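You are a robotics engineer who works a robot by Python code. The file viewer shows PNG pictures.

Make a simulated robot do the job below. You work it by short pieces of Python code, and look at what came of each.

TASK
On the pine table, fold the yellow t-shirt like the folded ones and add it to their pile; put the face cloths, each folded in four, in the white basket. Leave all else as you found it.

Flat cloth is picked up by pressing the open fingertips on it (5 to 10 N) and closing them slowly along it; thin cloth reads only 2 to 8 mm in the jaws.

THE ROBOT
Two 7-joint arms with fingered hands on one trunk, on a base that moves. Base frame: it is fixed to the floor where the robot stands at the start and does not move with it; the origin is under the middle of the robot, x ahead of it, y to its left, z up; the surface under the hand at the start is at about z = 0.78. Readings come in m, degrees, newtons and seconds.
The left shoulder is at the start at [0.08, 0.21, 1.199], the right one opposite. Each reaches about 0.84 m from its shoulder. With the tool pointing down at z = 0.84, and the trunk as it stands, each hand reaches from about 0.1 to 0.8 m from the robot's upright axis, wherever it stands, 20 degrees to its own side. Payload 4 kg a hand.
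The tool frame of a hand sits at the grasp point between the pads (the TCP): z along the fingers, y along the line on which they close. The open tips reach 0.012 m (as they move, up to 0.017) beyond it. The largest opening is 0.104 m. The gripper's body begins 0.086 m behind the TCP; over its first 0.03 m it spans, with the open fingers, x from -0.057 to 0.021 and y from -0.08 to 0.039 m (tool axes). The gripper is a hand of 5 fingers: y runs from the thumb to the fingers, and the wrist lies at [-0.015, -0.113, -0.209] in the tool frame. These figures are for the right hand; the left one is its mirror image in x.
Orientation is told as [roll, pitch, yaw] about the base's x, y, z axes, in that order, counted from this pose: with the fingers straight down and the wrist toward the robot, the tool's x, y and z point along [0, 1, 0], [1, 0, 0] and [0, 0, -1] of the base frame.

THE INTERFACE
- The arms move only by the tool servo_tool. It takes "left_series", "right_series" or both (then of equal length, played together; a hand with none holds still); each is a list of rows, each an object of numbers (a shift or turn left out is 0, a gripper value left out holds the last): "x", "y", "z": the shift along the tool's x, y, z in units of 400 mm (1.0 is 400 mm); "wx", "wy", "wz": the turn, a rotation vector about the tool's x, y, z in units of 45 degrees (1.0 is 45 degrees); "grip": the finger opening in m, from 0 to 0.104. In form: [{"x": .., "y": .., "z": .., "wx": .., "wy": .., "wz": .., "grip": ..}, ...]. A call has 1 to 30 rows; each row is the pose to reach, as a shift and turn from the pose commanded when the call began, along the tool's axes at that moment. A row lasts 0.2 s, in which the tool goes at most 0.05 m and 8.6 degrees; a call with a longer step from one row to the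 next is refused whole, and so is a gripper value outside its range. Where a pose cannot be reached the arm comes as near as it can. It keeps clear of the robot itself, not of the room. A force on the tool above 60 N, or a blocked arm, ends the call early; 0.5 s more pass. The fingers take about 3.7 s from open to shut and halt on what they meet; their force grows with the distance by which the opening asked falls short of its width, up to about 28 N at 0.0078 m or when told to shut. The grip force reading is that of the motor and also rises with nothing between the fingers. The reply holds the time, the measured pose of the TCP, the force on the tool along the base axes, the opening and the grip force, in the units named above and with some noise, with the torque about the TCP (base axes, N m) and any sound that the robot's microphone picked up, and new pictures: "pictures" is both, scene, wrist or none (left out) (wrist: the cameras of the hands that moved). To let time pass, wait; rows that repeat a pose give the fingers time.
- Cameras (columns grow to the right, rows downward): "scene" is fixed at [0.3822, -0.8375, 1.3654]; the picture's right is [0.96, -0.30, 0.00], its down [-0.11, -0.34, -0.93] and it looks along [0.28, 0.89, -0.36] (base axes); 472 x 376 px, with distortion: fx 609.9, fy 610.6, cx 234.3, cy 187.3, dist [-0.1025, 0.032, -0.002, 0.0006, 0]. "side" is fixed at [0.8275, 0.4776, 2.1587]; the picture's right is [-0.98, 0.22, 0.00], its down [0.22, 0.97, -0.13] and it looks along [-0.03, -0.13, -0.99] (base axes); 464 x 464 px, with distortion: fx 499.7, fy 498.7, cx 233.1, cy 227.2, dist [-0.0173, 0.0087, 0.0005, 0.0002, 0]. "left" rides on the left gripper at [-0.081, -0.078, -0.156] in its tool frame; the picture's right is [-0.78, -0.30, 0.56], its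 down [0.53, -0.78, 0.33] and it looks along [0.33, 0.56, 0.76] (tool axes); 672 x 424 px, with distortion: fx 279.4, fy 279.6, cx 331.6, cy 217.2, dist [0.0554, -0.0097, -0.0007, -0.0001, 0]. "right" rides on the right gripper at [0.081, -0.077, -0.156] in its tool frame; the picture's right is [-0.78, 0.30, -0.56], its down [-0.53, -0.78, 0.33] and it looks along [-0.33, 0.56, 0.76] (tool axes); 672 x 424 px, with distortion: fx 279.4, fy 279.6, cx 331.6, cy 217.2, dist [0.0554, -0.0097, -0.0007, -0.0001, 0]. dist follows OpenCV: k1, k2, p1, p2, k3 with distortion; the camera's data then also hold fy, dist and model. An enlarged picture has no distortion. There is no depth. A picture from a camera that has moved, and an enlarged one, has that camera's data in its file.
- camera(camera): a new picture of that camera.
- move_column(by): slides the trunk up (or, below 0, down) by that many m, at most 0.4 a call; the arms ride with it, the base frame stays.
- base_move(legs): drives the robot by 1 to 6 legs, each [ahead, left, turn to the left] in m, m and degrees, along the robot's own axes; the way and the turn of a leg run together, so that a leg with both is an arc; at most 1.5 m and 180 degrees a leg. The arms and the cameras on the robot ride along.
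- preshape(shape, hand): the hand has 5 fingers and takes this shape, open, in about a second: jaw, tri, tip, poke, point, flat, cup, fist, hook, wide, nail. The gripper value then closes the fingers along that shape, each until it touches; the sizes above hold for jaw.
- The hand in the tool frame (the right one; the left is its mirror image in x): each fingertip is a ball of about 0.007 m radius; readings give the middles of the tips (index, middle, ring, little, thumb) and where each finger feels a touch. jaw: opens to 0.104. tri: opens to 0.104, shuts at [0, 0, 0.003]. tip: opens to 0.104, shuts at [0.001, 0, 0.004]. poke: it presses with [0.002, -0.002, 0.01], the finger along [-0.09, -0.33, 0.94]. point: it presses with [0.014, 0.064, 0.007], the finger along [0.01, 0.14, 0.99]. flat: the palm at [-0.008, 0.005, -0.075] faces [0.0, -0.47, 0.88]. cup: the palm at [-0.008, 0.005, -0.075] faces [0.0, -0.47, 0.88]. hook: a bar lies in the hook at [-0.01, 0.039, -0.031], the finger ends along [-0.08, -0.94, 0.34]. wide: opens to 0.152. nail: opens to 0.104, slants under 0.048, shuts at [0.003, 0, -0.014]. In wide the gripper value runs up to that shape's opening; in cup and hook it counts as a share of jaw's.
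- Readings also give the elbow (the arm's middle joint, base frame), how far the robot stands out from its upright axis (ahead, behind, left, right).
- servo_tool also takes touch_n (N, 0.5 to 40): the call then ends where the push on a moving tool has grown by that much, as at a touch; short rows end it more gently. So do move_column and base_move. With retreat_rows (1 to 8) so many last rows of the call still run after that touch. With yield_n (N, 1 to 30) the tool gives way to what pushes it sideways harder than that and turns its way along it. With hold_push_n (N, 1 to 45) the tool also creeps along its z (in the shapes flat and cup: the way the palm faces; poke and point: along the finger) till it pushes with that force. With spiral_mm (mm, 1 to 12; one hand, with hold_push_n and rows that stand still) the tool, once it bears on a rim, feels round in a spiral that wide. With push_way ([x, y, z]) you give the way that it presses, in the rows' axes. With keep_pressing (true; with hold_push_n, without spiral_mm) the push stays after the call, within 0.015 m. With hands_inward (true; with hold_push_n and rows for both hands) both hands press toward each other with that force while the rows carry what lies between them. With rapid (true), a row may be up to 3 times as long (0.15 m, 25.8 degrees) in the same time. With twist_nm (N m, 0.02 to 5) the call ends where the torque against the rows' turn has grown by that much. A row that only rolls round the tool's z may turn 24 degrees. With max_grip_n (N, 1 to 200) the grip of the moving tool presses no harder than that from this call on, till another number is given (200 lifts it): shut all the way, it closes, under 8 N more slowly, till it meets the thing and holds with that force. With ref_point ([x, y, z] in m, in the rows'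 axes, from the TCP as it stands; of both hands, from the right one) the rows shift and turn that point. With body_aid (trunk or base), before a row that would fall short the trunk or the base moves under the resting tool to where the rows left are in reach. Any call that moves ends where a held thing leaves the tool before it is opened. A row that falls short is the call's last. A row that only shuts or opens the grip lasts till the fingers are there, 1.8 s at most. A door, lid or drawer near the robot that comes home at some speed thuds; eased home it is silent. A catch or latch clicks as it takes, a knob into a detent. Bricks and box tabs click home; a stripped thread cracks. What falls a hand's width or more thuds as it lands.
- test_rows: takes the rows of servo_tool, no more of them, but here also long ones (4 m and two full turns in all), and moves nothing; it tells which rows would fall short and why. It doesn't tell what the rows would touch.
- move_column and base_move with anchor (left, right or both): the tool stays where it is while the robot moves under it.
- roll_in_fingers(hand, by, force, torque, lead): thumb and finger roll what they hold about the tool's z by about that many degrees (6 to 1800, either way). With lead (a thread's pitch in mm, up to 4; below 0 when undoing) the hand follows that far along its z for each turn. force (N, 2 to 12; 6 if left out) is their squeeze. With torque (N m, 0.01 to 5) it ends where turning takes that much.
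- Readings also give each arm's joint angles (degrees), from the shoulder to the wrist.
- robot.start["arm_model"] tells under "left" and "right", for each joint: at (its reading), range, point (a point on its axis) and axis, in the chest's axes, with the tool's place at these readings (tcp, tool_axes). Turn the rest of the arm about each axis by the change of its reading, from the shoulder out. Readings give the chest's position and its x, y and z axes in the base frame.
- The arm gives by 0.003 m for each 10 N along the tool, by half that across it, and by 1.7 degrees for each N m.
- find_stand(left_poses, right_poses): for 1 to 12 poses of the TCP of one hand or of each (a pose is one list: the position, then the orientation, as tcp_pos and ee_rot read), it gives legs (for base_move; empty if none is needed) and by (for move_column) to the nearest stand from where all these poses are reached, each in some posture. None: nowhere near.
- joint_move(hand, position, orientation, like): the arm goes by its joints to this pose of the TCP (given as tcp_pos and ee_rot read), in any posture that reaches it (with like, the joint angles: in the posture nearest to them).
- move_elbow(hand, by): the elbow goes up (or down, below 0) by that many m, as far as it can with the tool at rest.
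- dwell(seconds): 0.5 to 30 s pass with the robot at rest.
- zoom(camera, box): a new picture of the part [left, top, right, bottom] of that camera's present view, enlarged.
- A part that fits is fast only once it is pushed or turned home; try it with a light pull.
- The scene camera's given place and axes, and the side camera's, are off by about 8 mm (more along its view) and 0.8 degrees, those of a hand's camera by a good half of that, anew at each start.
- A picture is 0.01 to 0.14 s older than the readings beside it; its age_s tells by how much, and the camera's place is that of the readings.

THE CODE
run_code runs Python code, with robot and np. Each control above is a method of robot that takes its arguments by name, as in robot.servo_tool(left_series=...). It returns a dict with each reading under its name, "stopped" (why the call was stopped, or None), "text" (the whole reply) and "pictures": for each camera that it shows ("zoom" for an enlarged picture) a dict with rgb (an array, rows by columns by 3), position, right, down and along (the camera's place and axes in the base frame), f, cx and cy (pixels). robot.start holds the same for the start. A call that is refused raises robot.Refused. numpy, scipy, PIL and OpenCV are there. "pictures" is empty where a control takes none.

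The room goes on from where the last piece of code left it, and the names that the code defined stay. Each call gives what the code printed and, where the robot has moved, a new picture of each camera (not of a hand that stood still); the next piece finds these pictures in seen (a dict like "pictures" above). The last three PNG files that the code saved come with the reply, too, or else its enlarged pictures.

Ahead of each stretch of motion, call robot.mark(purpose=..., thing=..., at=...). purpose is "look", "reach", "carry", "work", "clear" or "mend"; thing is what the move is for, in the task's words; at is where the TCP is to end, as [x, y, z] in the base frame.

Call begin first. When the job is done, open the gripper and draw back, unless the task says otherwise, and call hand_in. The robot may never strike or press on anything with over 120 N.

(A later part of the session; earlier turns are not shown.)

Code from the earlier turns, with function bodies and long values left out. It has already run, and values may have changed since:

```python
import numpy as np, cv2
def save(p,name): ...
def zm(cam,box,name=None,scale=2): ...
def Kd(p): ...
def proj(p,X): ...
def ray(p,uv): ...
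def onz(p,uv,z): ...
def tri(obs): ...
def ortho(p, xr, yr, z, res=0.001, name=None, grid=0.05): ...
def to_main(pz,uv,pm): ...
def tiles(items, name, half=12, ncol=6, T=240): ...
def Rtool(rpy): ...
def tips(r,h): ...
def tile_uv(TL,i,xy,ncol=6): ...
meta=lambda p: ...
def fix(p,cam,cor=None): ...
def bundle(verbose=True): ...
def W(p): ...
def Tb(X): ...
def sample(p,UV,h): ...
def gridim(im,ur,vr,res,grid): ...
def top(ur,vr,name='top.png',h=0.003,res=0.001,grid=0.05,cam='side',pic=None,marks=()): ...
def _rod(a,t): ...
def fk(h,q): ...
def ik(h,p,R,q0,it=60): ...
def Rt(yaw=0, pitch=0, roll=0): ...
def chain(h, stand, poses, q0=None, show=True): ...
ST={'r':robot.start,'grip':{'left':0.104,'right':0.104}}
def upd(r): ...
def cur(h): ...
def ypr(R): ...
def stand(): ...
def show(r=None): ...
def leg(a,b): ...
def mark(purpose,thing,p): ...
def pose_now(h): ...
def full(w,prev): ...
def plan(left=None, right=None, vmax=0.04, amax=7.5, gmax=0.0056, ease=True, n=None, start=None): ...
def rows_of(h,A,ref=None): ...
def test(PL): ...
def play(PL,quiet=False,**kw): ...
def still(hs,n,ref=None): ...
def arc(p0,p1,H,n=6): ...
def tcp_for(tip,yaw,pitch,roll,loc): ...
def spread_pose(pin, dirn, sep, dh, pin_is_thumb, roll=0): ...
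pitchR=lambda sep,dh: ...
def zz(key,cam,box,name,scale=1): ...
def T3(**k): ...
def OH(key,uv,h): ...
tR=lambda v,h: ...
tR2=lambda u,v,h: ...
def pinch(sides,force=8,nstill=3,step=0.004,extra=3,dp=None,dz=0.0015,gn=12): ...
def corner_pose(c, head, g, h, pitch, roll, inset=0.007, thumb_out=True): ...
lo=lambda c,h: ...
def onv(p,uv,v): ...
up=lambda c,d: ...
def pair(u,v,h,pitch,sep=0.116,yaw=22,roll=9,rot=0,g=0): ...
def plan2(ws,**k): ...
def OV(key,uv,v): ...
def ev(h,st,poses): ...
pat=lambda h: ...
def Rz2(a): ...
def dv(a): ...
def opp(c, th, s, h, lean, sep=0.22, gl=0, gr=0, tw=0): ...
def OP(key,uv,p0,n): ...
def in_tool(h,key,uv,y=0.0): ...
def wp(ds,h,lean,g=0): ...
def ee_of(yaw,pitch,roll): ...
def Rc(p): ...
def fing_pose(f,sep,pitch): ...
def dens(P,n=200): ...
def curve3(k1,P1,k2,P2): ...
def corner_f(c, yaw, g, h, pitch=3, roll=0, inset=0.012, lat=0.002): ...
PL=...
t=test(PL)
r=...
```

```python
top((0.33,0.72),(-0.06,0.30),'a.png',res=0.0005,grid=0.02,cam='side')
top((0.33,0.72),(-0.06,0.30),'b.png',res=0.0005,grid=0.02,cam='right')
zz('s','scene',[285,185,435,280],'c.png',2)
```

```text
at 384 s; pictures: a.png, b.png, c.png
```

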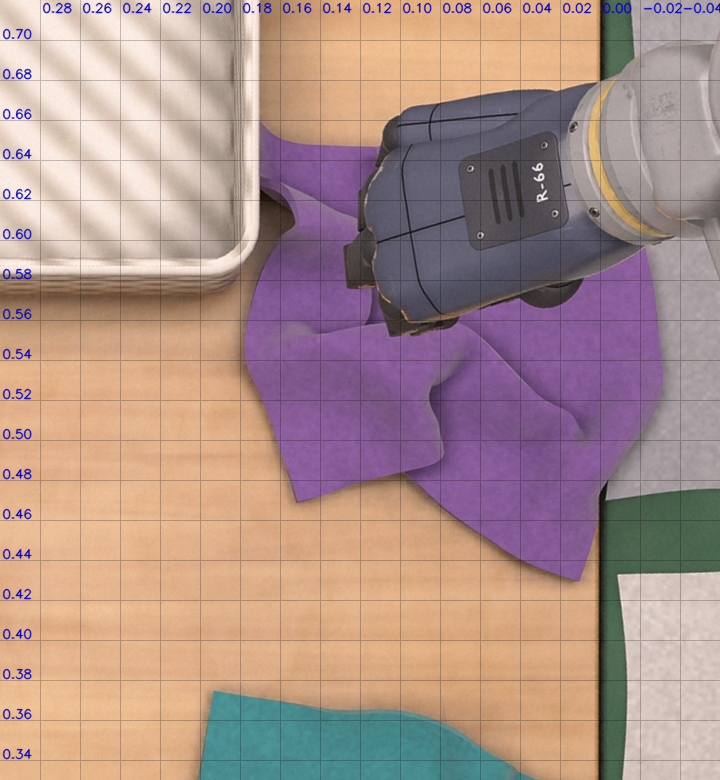

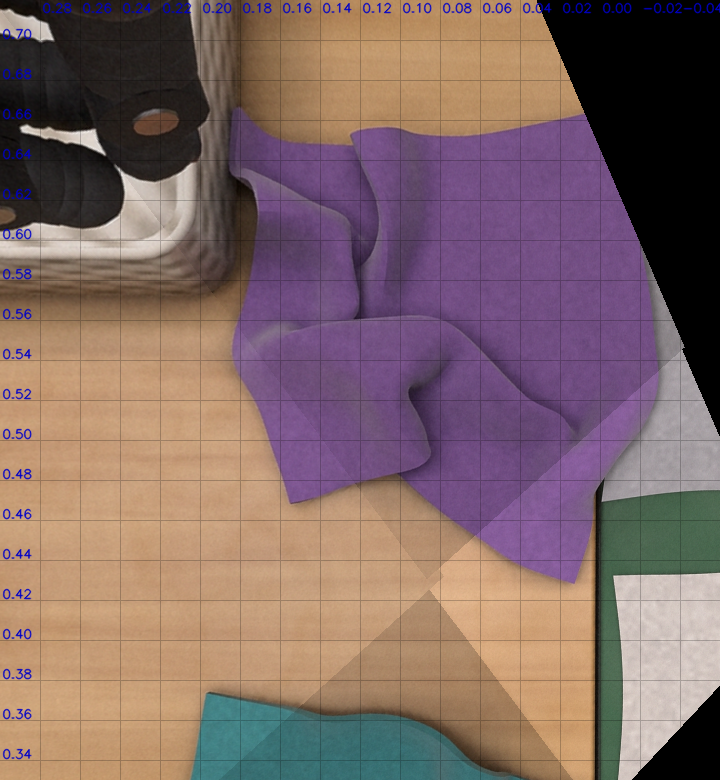

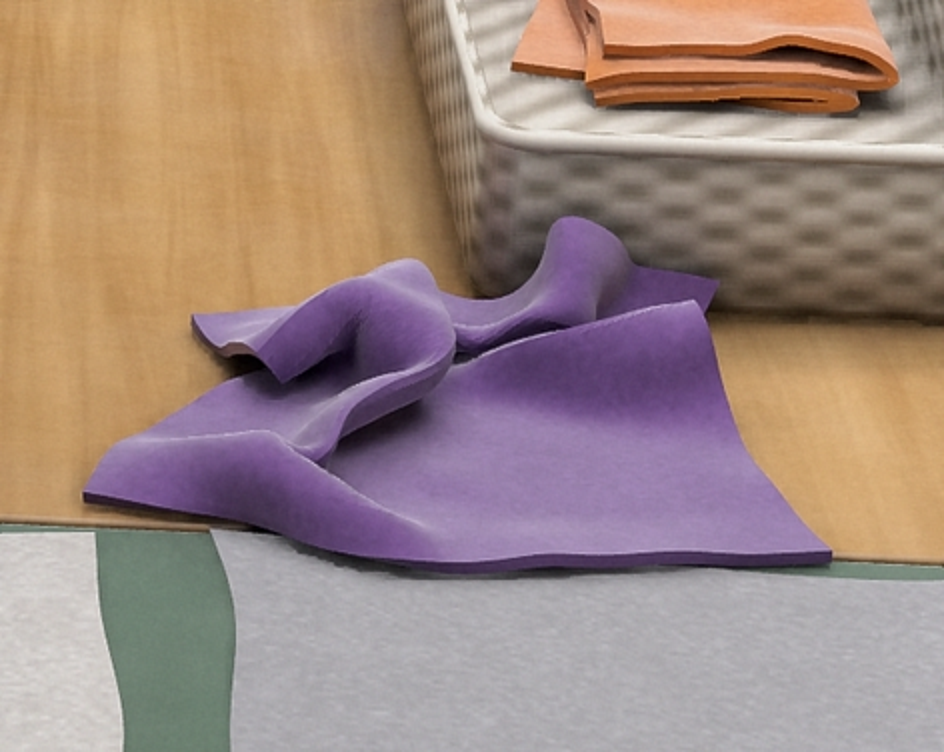

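```python
zz('r','right',[80,220,340,424],'a.png',1)
zz('t','side',[130,160,220,250],'b.png',2)
zz('l','left',[290,220,450,360],'c.png',1)
s=stand()
for cz in (1.279,1.23,1.20,1.17):
  for yw,rl in((-26,-9),(-35,-9),(-20,-12)):
    print(cz,end=' ')
    chain('left',(s[0],s[1],s[2],cz),[(0.498,0.139,0.016,yw,6,rl)],q0=[50,0,0,40,0,-40,0])
  chain('right',(s[0],s[1],s[2],cz),[(0.459,0.023,0.016,22,3,9)],q0=[40,40,-40,70,40,-60,-10])
print(ST['r']['right_joint angles'])
```

```text
1.279 left (0.498, 0.139, 0.016, -26, 6, -9) err 0.000 margin 5 [-45.  59. -60.   7.  33. -21.  45.] elb [0.23 0.46 0.34] wr [0.4  0.24 0.21]
1.279 left (0.498, 0.139, 0.016, -35, 6, -9) err 0.000 margin 2 [-45.  60. -58.   4.  58. -18.  11.] elb [0.24 0.46 0.34] wr [0.42 0.25 0.21]
1.279 left (0.498, 0.139, 0.016, -20, 6, -12) err 0.145 margin 0 [107. -58. -94.  21. -76. -17.  19.] elb [0.1  0.37 0.34] wr [0.3  0.19 0.2 ]
right (0.459, 0.023, 0.016, 22, 3, 9) err 0.000 margin 44 [ 61.  25. -28.  63.  50. -71. -61.] elb [0.11 0.09 0.22] wr [ 0.36 -0.07  0.21]
1.23 left (0.498, 0.139, 0.016, -26, 6, -9) err 0.000 margin 25 [-36.  58. -61.  27.  25. -34.  50.] elb [0.25 0.49 0.28] wr [0.4  0.24 0.21]
1.23 left (0.498, 0.139, 0.016, -35, 6, -9) err 0.000 margin 24 [-34.  58. -62.  26.  40. -30.  30.] elb [0.26 0.5  0.28] wr [0.42 0.25 0.21]
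1.23 left (0.498, 0.139, 0.016, -20, 6, -12) err 0.083 margin 0 [107. -61. -98.  31. -62. -25.   9.] elb [0.11 0.36 0.3 ] wr [0.34 0.2  0.2 ]
right (0.459, 0.023, 0.016, 22, 3, 9) err 0.000 margin 38 [ 63.  26. -29.  71.  50. -77. -54.] elb [0.11 0.09 0.17] wr [ 0.36 -0.07  0.21]
1.2 left (0.498, 0.139, 0.016, -26, 6, -9) err 0.066 margin 0 [ 107.  -63. -100.   35.  -55.  -31.   -3.] elb [0.11 0.35 0.28] wr [0.36 0.21 0.21]
1.2 left (0.498, 0.139, 0.016, -35, 6, -9) err 0.000 margin 31 [-31.  59. -61.  33.  37. -35.  32.] elb [0.27 0.51 0.26] wr [0.42 0.25 0.21]
1.2 left (0.498, 0.139, 0.016, -20, 6, -12) err 0.053 margin 0 [ 107.  -63. -100.   36.  -57.  -30.    7.] elb [0.11 0.36 0.28] wr [0.36 0.22 0.2 ]
right (0.459, 0.023, 0.016, 22, 3, 9) err 0.000 margin 34 [ 65.  28. -32.  76.  51. -81. -50.] elb [0.11 0.08 0.15] wr [ 0.36 -0.07  0.21]
1.17 left (0.498, 0.139, 0.016, -26, 6, -9) err 0.043 margin 0 [ 107.  -65. -103.   40.  -52.  -36.   -4.] elb [0.11 0.35 0.26] wr [0.37 0.22 0.21]
1.17 left (0.498, 0.139, 0.016, -35, 6, -9) err 0.000 margin 36 [-29.  60. -61.  38.  36. -40.  33.] elb [0.27 0.52 0.23] wr [0.42 0.25 0.21]
1.17 left (0.498, 0.139, 0.016, -20, 6, -12) err 0.030 margin 0 [ 107.  -64. -104.   41.  -54.  -35.    5.] elb [0.11 0.35 0.25] wr [0.38 0.23 0.2 ]
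right (0.459, 0.023, 0.016, 22, 3, 9) err 0.000 margin 32 [ 68.  30. -35.  79.  53. -83. -45.] elb [0.11 0.06 0.12] wr [ 0.36 -0.07  0.21]
[48.1, 82.7, -75.3, 54.8, 107.2, -96.5, -86.8]
at 384 s; pictures: a.png, b.png, c.png
```

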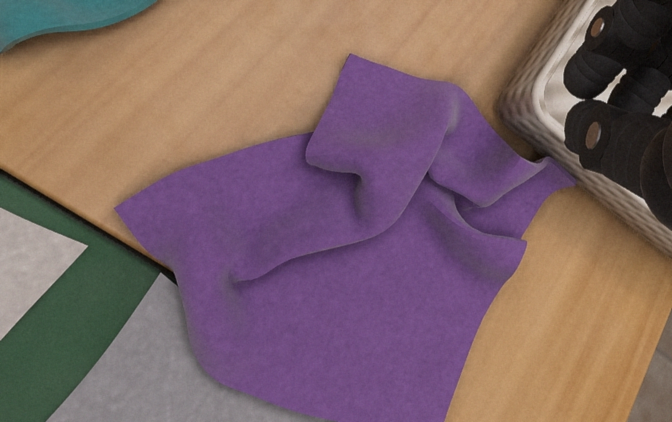

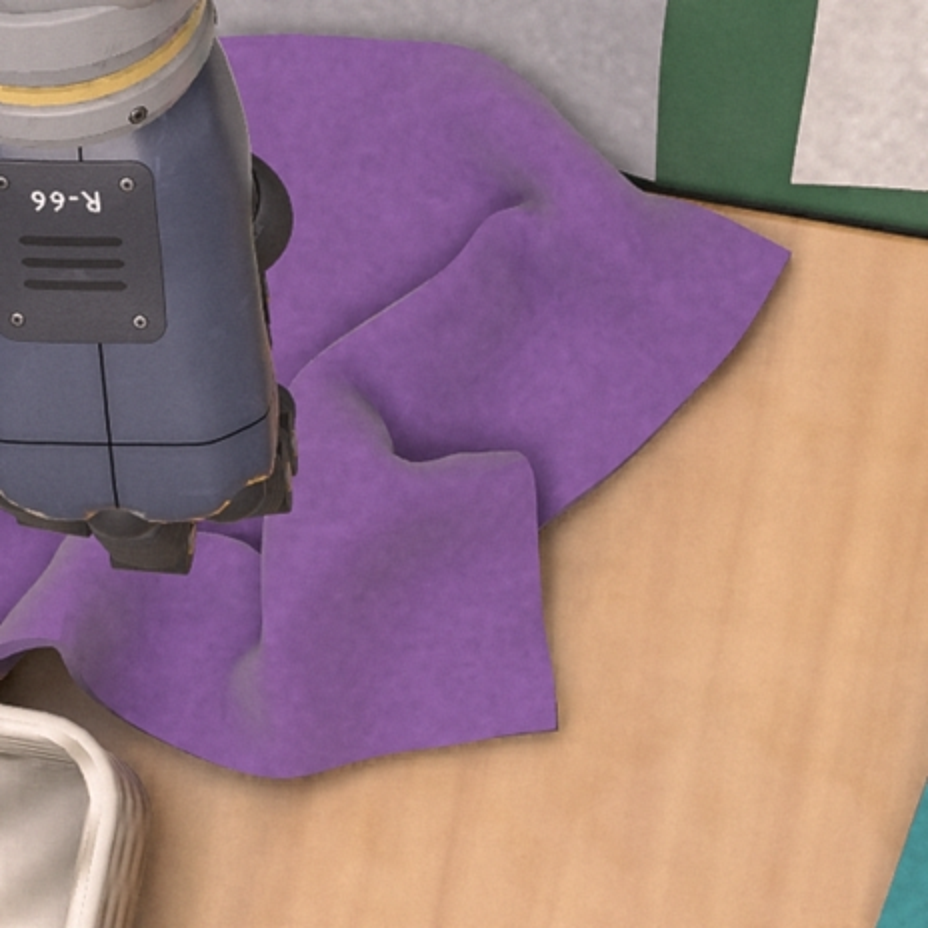

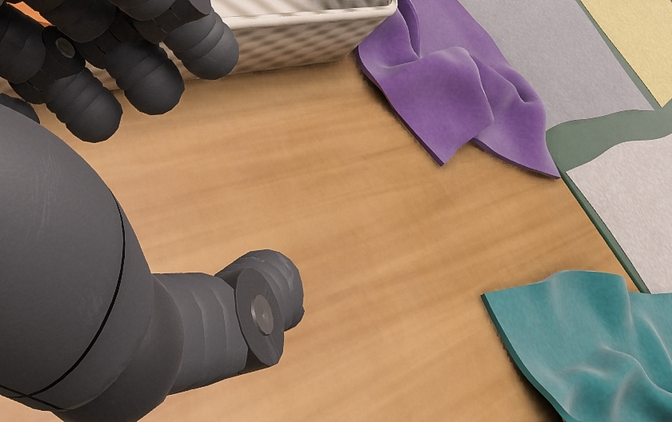

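```python
cL=T3(r=(350,55),t=(556,730),l=(443,163))
cR=T3(r=(115,208),t=(790,253),l=(558,177))
T3(r=(306,157),t=(527,455),l=(493,116))
T3(r=(455,85),t=(280,777))
T3(r=(358,178),t=(395,455))
T3(r=(233,281),t=(530,202))
T3(r=(175,275),t=(640,190))
print(OH('r',(350,55),0.0045),OH('t',(556,730),0.0045),OH('l',(443,163),0.0045))
print(OH('r',(115,208),0.0045),OH('t',(790,253),0.0045),OH('l',(558,177),0.0045))
```

```text
[0.4695 0.153  0.0056] [np.float64(0.0005), np.float64(0.0008), np.float64(0.0009)]
[0.4299 0.0124 0.0038] [np.float64(0.0014), np.float64(0.0013), np.float64(0.0013)]
[0.4888 0.0838 0.0256] [np.float64(0.0013), np.float64(0.0018), np.float64(0.0017)]
[0.5381 0.1786 0.0171] [np.float64(0.0005), np.float64(0.0005)]
[0.5197 0.0904 0.039 ] [np.float64(0.0011), np.float64(0.0011)]
[0.4989 0.0154 0.034 ] [np.float64(0.0004), np.float64(0.0004)]
[0.4751 0.0008 0.0008] [np.float64(0.0015), np.float64(0.0015)]
[0.46924535 0.15364001 0.0045    ] [0.46915454 0.15221804 0.0045    ] [0.47065184 0.15174099 0.0045    ]
[0.42902202 0.01352006 0.0045    ] [0.42951287 0.01128358 0.0045    ] [0.43094608 0.01438026 0.0045    ]
at 384 s; pictures: none, as the robot has not moved
```

```python
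cL=(0.4695,0.153); cR=(0.4297,0.0125)
pL=corner_pose(cL,-24,0.032,0.03,4,-7,inset=0.011); pR=corner_pose(cR,28,0.034,0.03,3,7,inset=0.011)
print(np.round(pL,3),np.round(pR,3))
mark('mend','purple face cloth',pL[:3])
r=upd(robot.move_column(by=-0.055))
PL=plan2([((0.46,0.36,0.16,-38,4,-32,0.036),(0.48,0.06,0.17,60,0,4,0.018)),
          ((pL[0]-0.004,pL[1]+0.02,0.075,-27,4,-10,0.032),(pR[0],pR[1],0.08,32,3,7,0.034)),
          (pL,pR)])
t=test(PL)
```

```text
[  0.501   0.139   0.03  -24.      4.     -7.      0.032] [ 0.461  0.029  0.03  28.     3.     7.     0.034]
rows 16 | every row is in reach
left fingertips at the last pose, as now bent (base frame): [[0.957, 0.24, 0.808], [0.97, 0.25, 0.806], [0.983, 0.262, 0.808], [0.995, 0.273, 0.818], [0.924, 0.283, 0.804]]
right fingertips at the last pose, as now bent (base frame): [[0.868, 0.184, 0.806], [0.868, 0.168, 0.804], [0.869, 0.151, 0.806], [0.873, 0.134, 0.816], [0.859, 0.177, 0.807]]
at 386 s; pictures: scene, right, left, side
```

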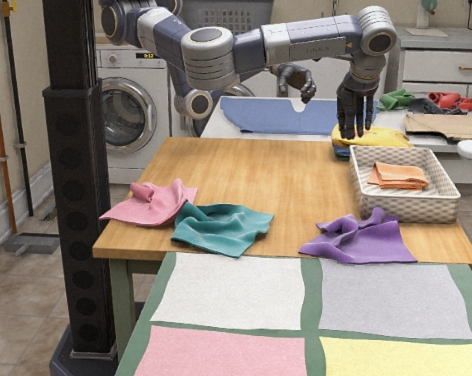

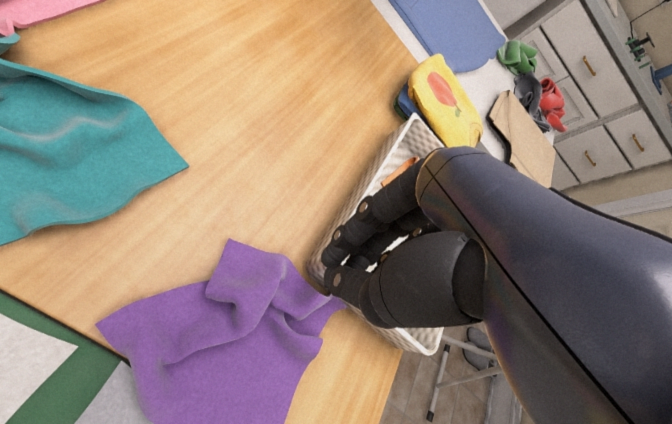

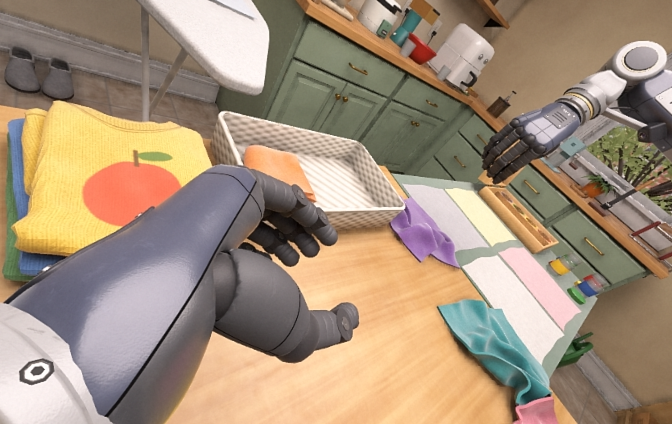

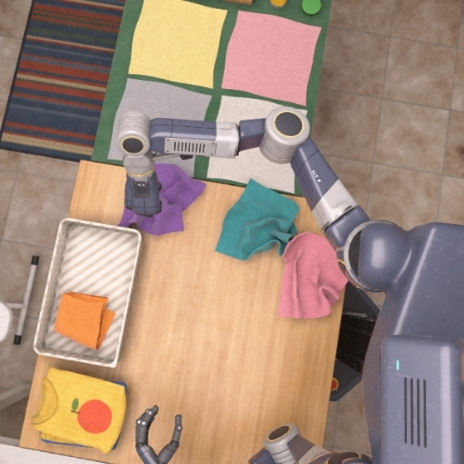

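```python
r=play(PL)
zz('l','left',[222,140,442,340],'a.png',1)
zz('r','right',[230,140,450,340],'b.png',1)
zz('s','scene',[280,170,400,280],'c.png',2)
for h in('left','right'): print(h,np.array([Tb(x) for x in tips(r,h)]).round(4))
```

```text
stopped: None | t 389.9
left uvh [0.5013 0.1403 0.029 ] ypr [-24.1   3.7  -6.9] F [0.4 0.8 1.1] gap 0.033 gf 0.0 q [-42.8, 53.9, -23.9, 29.9, 1.2, -43.4, 38.2] elb [0.22 0.47 0.25]
right uvh [0.4613 0.03   0.0298] ypr [27.9  2.8  6.9] F [3.8 0.  1.6] gap 0.033 gf 0.0 q [85.5, 52.7, -88.5, 74.6, 85.6, -54.2, -44.0] elb [ 0.07 -0.05  0.26]
  > left joints allow a turn about the tool's z of: [50.0, -30.0]
  > right joints allow a turn about the tool's z of: [220.0, -120.0]
stand [-0.032  0.398  3.4    1.224]
left [[0.5195 0.1239 0.0279]
 [0.5269 0.1398 0.0247]
 [0.5348 0.1565 0.026 ]
 [0.5423 0.1688 0.0377]
 [0.4777 0.1503 0.0246]]
right [[0.4788 0.0481 0.0279]
 [0.4883 0.0318 0.0256]
 [0.4958 0.0162 0.0275]
 [0.5051 0.0047 0.0376]
 [0.4403 0.0196 0.0254]]
at 390 s; pictures: scene, right, left, side, a.png, b.png, c.png
```

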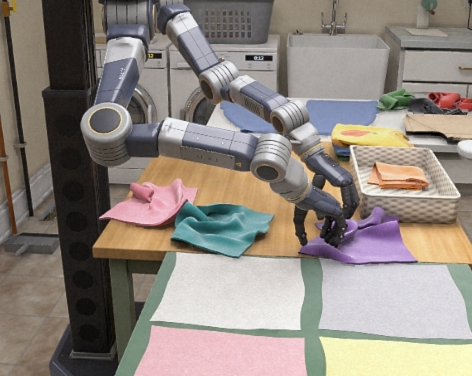

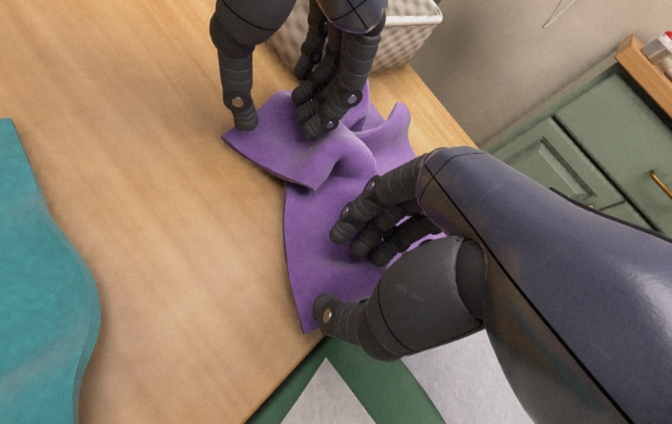

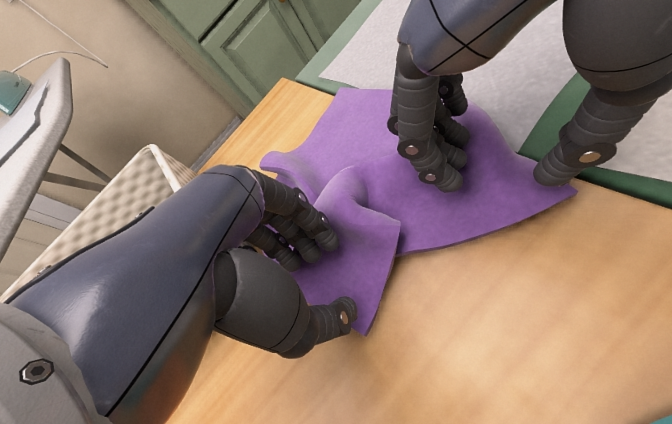

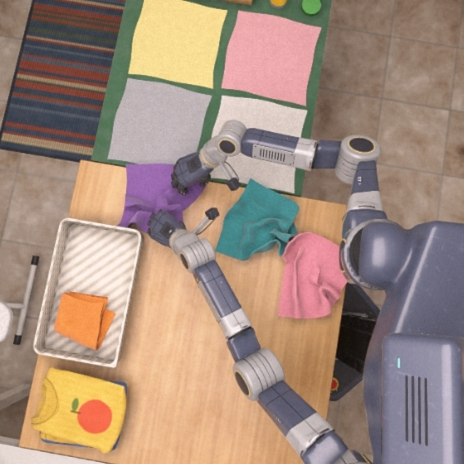

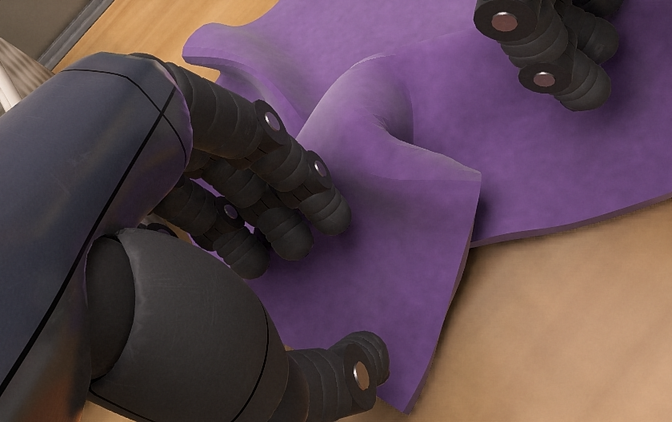

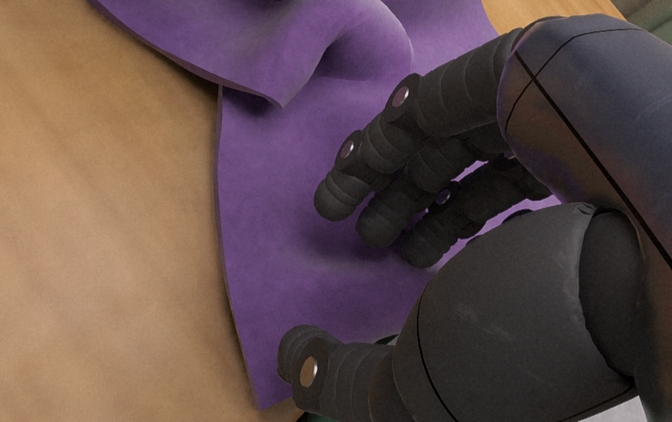

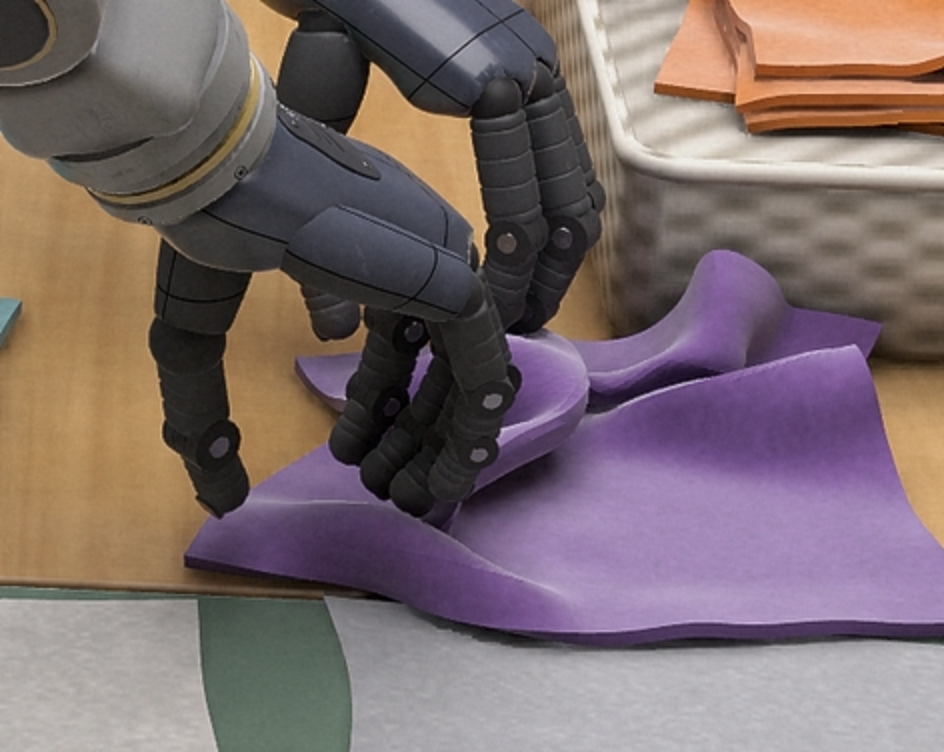

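```python
L=pose_now('left'); Rr=pose_now('right')
L[:2]+=0.003*dv(-24); L[2]=0.0168; Rr[2]=0.0165
r=play(plan(left=[tuple(L)],right=[tuple(Rr)],n=2,ease=False),quiet=True)
r=pinch({'left':1,'right':1},force=8,dp={'left':2,'right':2})
zz('l','left',[222,140,442,340],'a.png',1)
zz('r','right',[230,140,450,340],'b.png',1)
zz('s','scene',[280,170,400,280],'c.png',2)
```

```text
stopped: None | t 394.2
left uvh [0.5183 0.131  0.0139] ypr [-23.9   6.3  -6.8] F [-1.2  1.4  8.5] gap 0.0088 gf 11.8 q [-45.6, 59.1, -24.3, 15.5, -0.6, -32.8, 41.4] elb [0.22 0.45 0.27]
right uvh [0.4741 0.0374 0.013 ] ypr [27.9  5.1  6.6] F [1.  0.3 7.8] gap 0.012 gf 12.4 q [83.1, 49.6, -86.9, 70.6, 86.3, -51.6, -48.4] elb [ 0.08 -0.04  0.25]
  > left_mean force: [-0.48, 2.13, 8.36]
  > right_mean force: [0.16, -0.02, 7.51]
  > left joints allow a turn about the tool's z of: [10.0, -10.0]
  > right joints allow a turn about the tool's z of: [210.0, -90.0]
stand [-0.031  0.398  3.4    1.225]
at 394 s; pictures: scene, right, left, side, a.png, b.png, c.png
```

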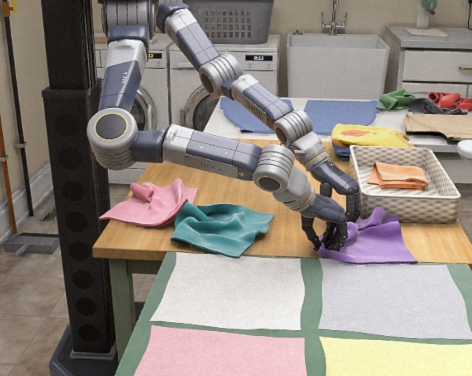

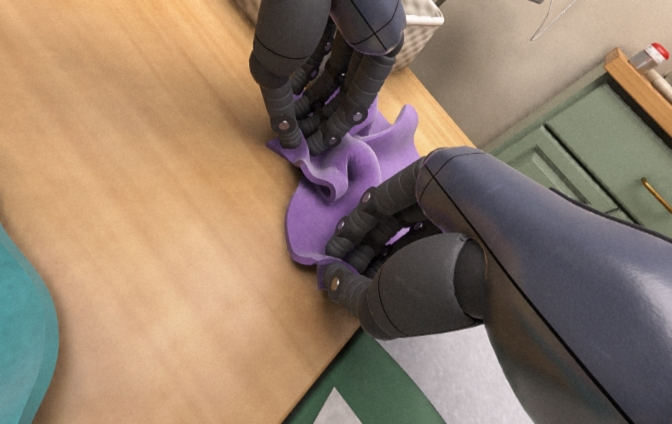

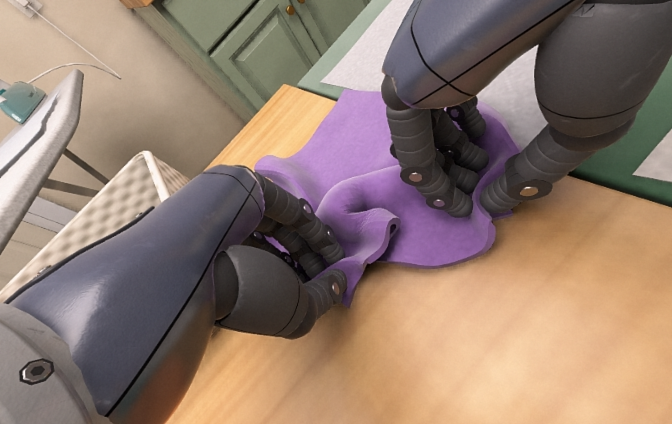

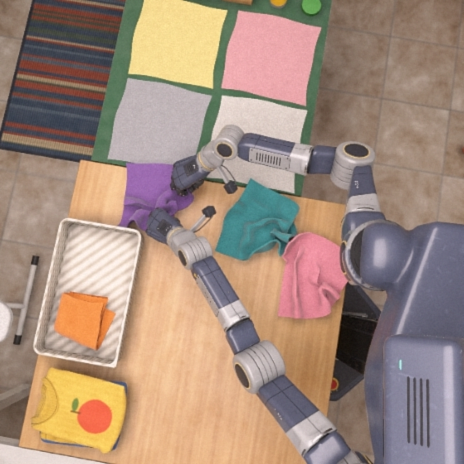

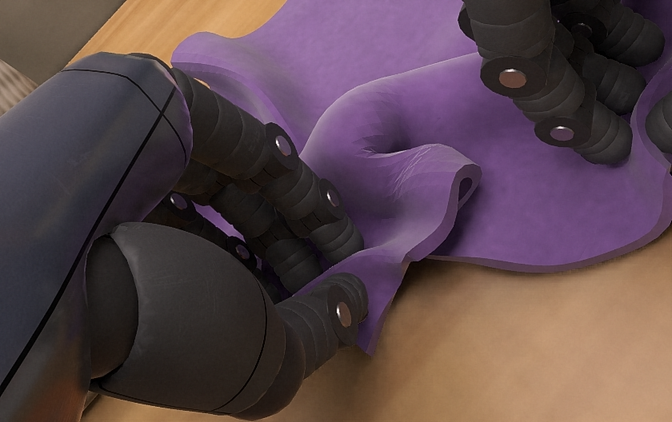

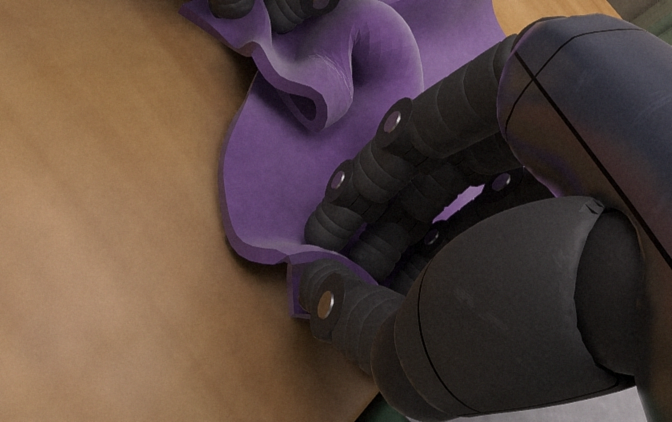

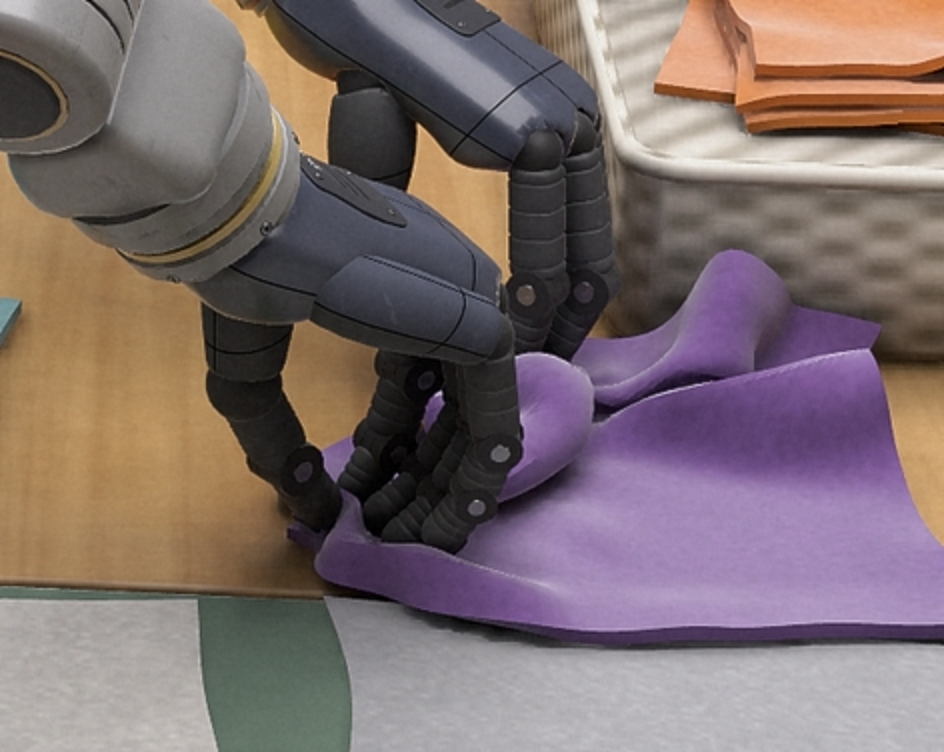

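```python
mark('carry','purple face cloth',(0.36,0.525,0.27))
r=upd(robot.move_column(by=0.08)); show(r)
PL=plan2([((0.505,0.175,0.17,-32,5,-5,0),(0.485,0.025,0.17,33,5,5,0)),
          ((0.48,0.245,0.285,-38,5,-2,0),(0.48,0.065,0.285,38,5,2,0)),
          ((0.41,0.43,0.295,-42,5,0,0),(0.41,0.245,0.295,42,5,0,0)),
          ((0.37,0.525,0.27,-42,5,0,0),(0.37,0.335,0.27,42,5,0,0))],vmax=0.03)
t=test(PL)
zz('l','left',[222,140,442,340],'a.png',1)
zz('r','right',[230,140,450,340],'b.png',1)
zz('s','scene',[280,150,420,280],'c.png',2)
```

```text
stopped: None | t 395.8
left uvh [0.5167 0.1317 0.0868] ypr [-23.8   5.8  -6.9] F [-0.2  1.6  0.7] gap 0.0077 gf 11.6 q [-45.5, 58.5, -25.0, 15.8, 0.0, -32.9, 41.6] elb [0.22 0.45 0.35]
right uvh [0.4744 0.0372 0.0898] ypr [27.9  4.9  6.8] F [2.1 0.9 0.8] gap 0.0093 gf 11.7 q [83.2, 49.5, -87.0, 70.6, 86.3, -51.7, -48.4] elb [ 0.08 -0.04  0.33]
stand [-0.032  0.398  3.4    1.304]
rows 21 | every row is in reach
left fingertips at the last pose, as now bent (base frame): [[0.969, 0.658, 1.046], [0.983, 0.666, 1.046], [0.998, 0.677, 1.05], [1.011, 0.684, 1.062], [0.966, 0.675, 1.048]]
right fingertips at the last pose, as now bent (base frame): [[0.904, 0.502, 1.048], [0.91, 0.487, 1.049], [0.911, 0.471, 1.051], [0.917, 0.456, 1.063], [0.89, 0.494, 1.049]]
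at 396 s; pictures: scene, right, left, side, a.png, b.png, c.png
```

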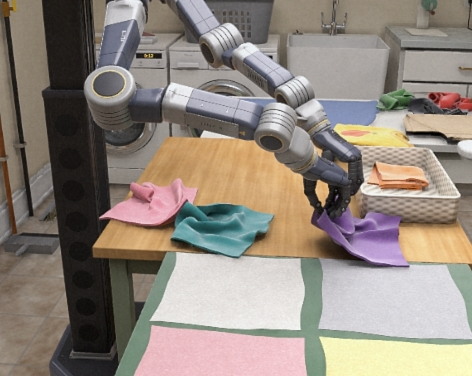

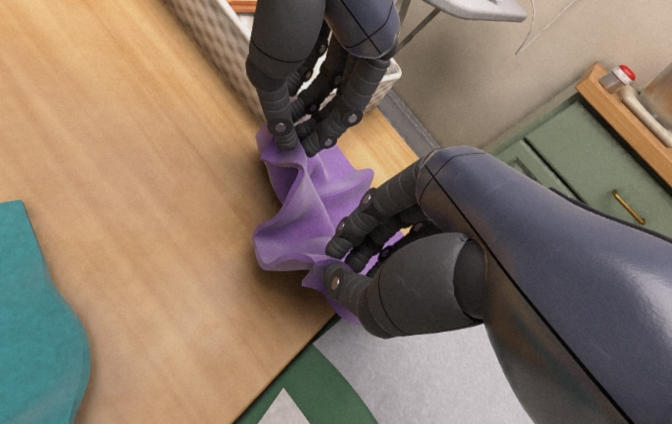

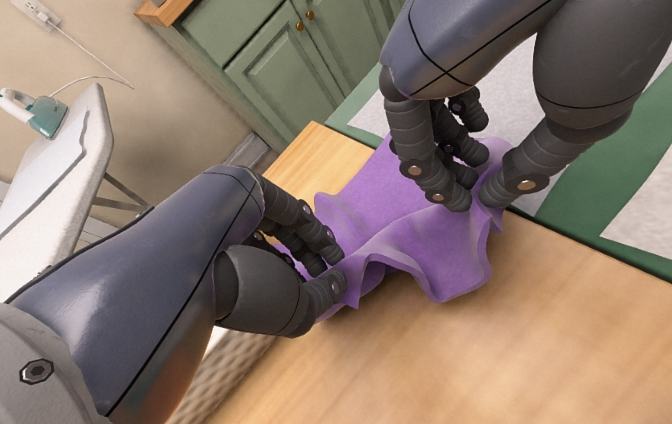

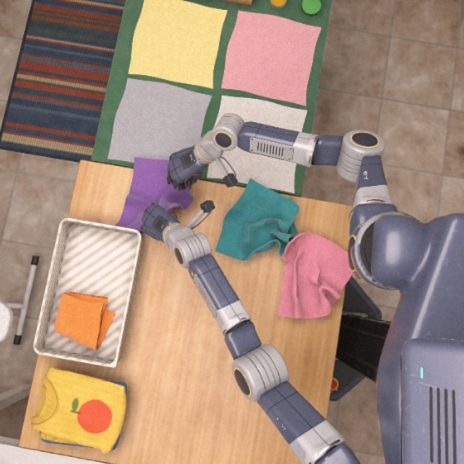

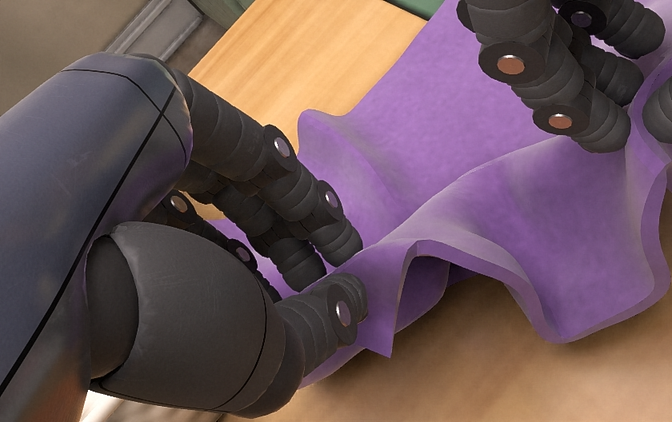

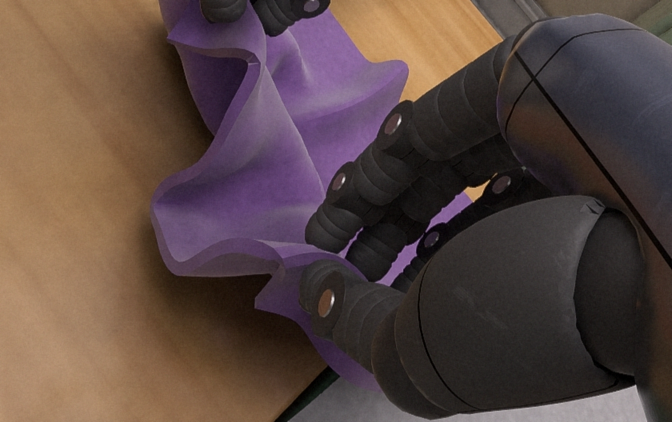

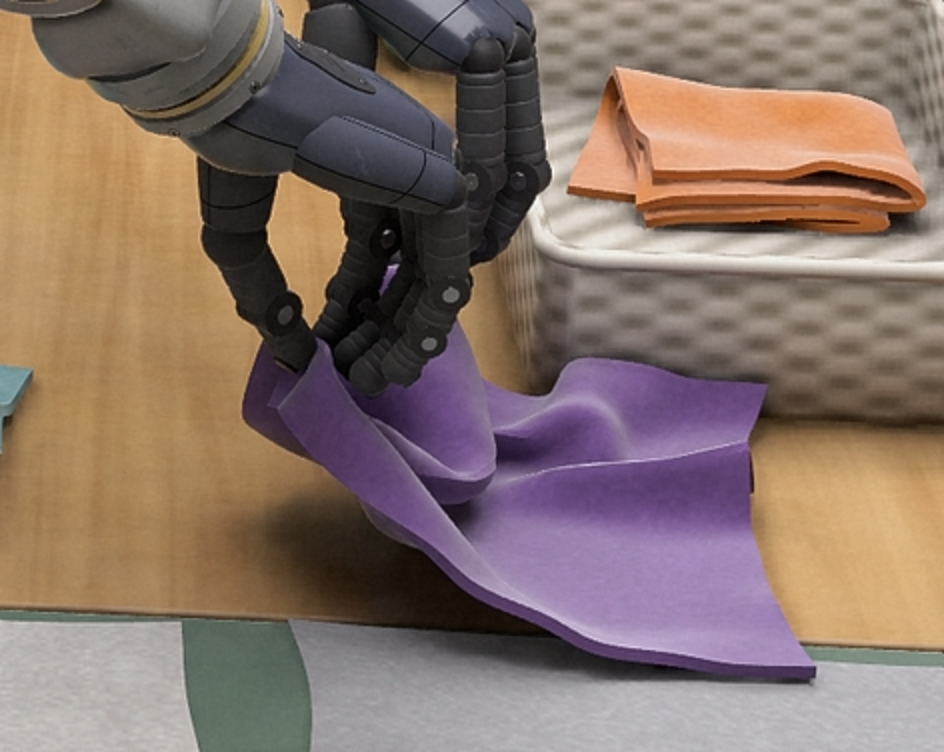

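```python
PL=plan2([((0.505,0.18,0.17,-32,5,-5,0),(0.49,0.04,0.17,33,5,5,0)),
          ((0.48,0.255,0.285,-38,5,-2,0),(0.48,0.085,0.285,38,5,2,0)),
          ((0.41,0.43,0.295,-42,5,0,0),(0.41,0.252,0.295,42,5,0,0)),
          ((0.37,0.521,0.27,-42,5,0,0),(0.37,0.339,0.27,42,5,0,0))],vmax=0.03)
r=play(PL,max_grip_n=12)
zz('l','left',[150,120,600,424],'a.png',1)
zz('r','right',[70,120,520,424],'b.png',1)
zz('s','scene',[210,50,360,200],'c.png',2)
```

```text
stopped: None | t 401.2
left uvh [0.3707 0.5228 0.2692] ypr [-42.1   5.1   0. ] F [-0.3 -0.1  1.5] gap 0.0074 gf 11.9 q [10.2, 16.3, -11.6, 122.6, 31.5, -102.5, -26.3] elb [0.1  0.63 0.23]
right uvh [0.3696 0.3389 0.2708] ypr [41.8  5.3  0.3] F [2.5 3.5 1.2] gap 0.0091 gf 11.9 q [57.5, 63.4, -92.2, 126.7, 46.8, -66.5, 30.2] elb [ 0.2  -0.04  0.39]
  > left joints allow a turn about the tool's z of: [200.0, -80.0]
  > right joints allow a turn about the tool's z of: [60.0, -210.0]
stand [-0.032  0.398  3.4    1.304]
at 402 s; pictures: scene, right, left, side, a.png, b.png, c.png
```

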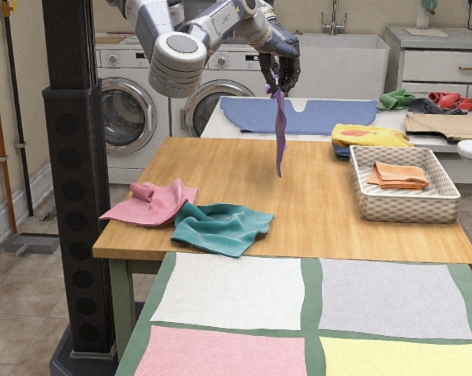

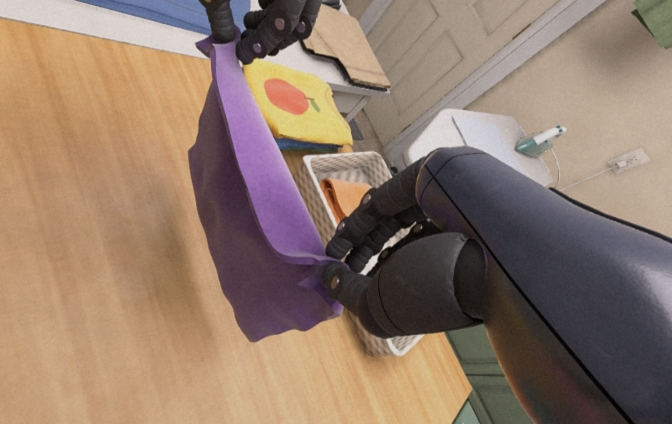

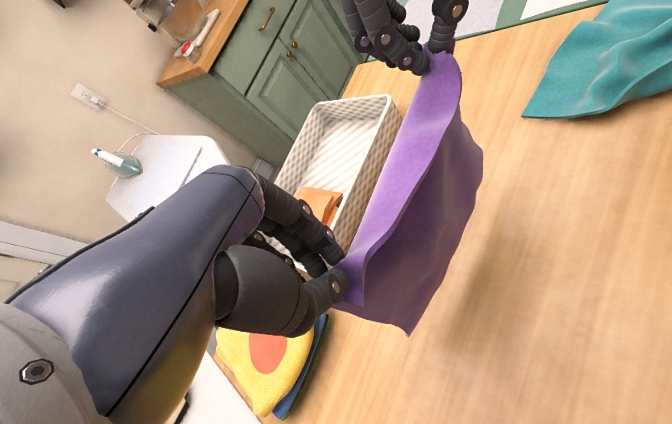

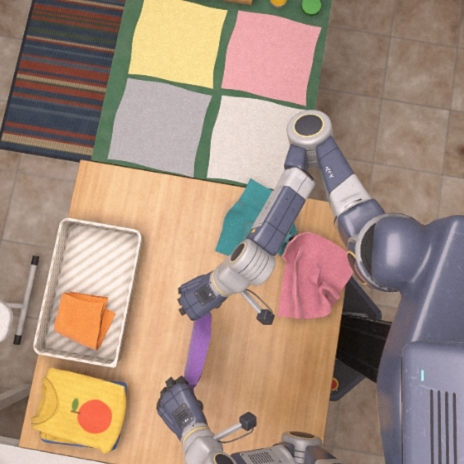

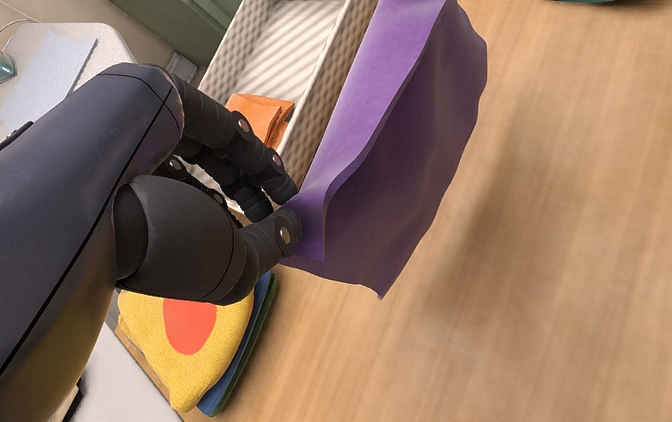

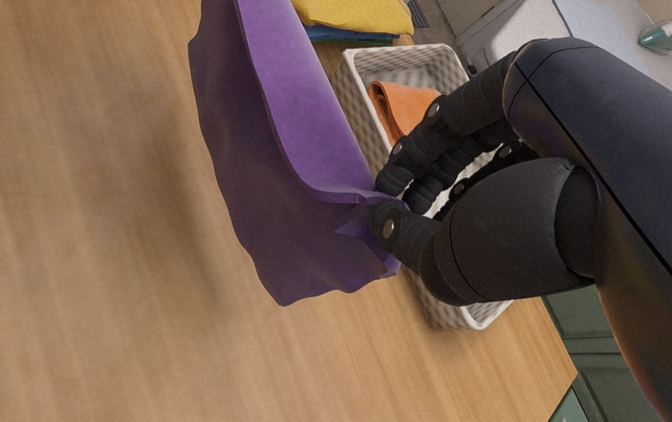

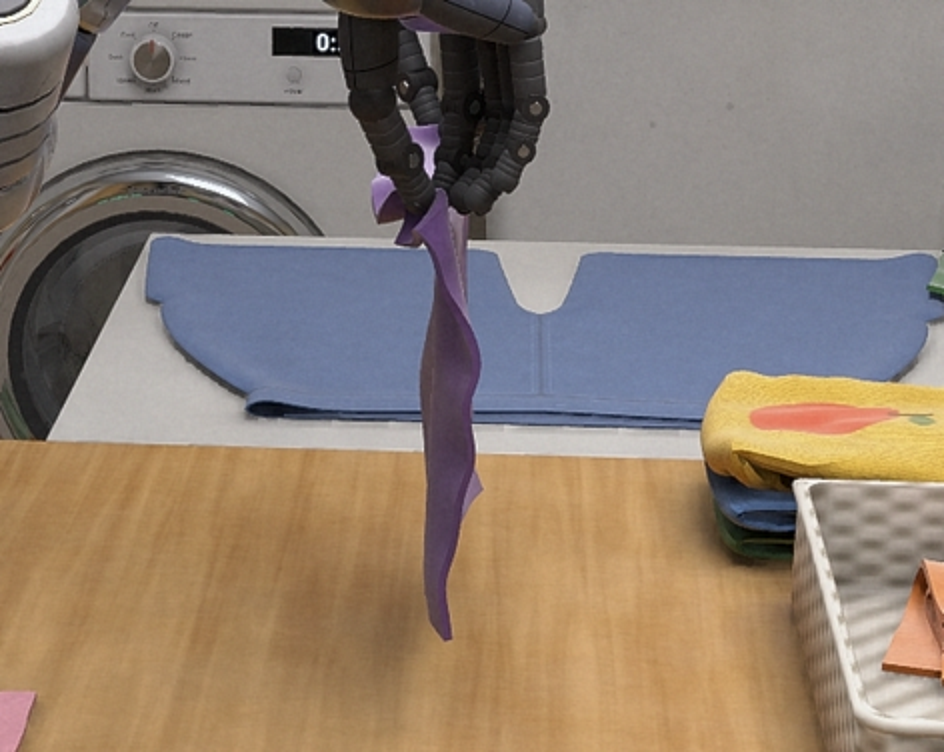

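```python
bl=T3(l=(381,299),r=(189,44),s=(482,490))
br=T3(l=(487,52),r=(283,306),s=(448,640))
tr=T3(r=(335,232),s=(396,242))
print(in_tool('left','l',(324,261),-0.012))
```

```text
[0.399  0.557  0.0566] [np.float64(0.005), np.float64(0.0072), np.float64(0.0035)]
[0.388  0.3014 0.0598] [np.float64(0.0029), np.float64(0.0057), np.float64(0.0035)]
[0.3535 0.3412 0.2457] [np.float64(0.0004), np.float64(0.0004)]
[ 0.0093 -0.012   0.0549]
at 402 s; pictures: none, as the robot has not moved
```

```python
mark('work','purple face cloth',(0.50,0.521,0.13))
def both(u,h,v=0.43,sep=0.186,yaw=42,pitch=5,roll=0,g=0): return ((u,v+sep/2,h,-yaw,pitch,-roll,g),(u,v-sep/2,h,yaw,pitch,roll,g))
PL=plan2([both(0.35,0.232),both(0.375,0.203),both(0.44,0.17),both(0.505,0.128)],vmax=0.022)
t=test(PL)
if 'every row' in t['text']:
    r=play(PL,max_grip_n=12)
    top((0.28,0.60),(0.25,0.61),'a.png',res=0.0005,grid=0.02,cam='side')
    top((0.28,0.60),(0.25,0.61),'b.png',res=0.0005,grid=0.02,cam='right')
    zz('s','scene',[250,100,370,210],'c.png',2)
```

```text
rows 13 | every row is in reach
left fingertips at the last pose, as now bent (base frame): [[1.092, 0.602, 0.905], [1.107, 0.611, 0.905], [1.12, 0.623, 0.909], [1.134, 0.629, 0.921], [1.088, 0.62, 0.907]]
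right fingertips at the last pose, as now bent (base frame): [[1.03, 0.452, 0.905], [1.036, 0.437, 0.906], [1.036, 0.42, 0.909], [1.042, 0.406, 0.921], [1.016, 0.444, 0.907]]
stopped: None | t 405.5
left uvh [0.5051 0.5225 0.1284] ypr [-42.1   5.1   0. ] F [-0.4 -0.3  0. ] gap 0.0072 gf 12.1 q [7.8, 22.3, -12.5, 81.5, 32.3, -70.8, -41.9] elb [0.13 0.63 0.24]
right uvh [0.505  0.3369 0.1281] ypr [42.4  4.8  0.1] F [ 2.6 -0.   1.4] gap 0.009 gf 12.4 q [45.8, 58.2, -99.1, 86.1, 51.4, -38.6, 10.3] elb [0.23 0.   0.37]
  > left joints allow a turn about the tool's z of: [120.0, -200.0]
  > right joints allow a turn about the tool's z of: [190.0, -150.0]
stand [-0.032  0.398  3.4    1.305]
at 406 s; pictures: scene, right, left, side, a.png, b.png, c.png
```

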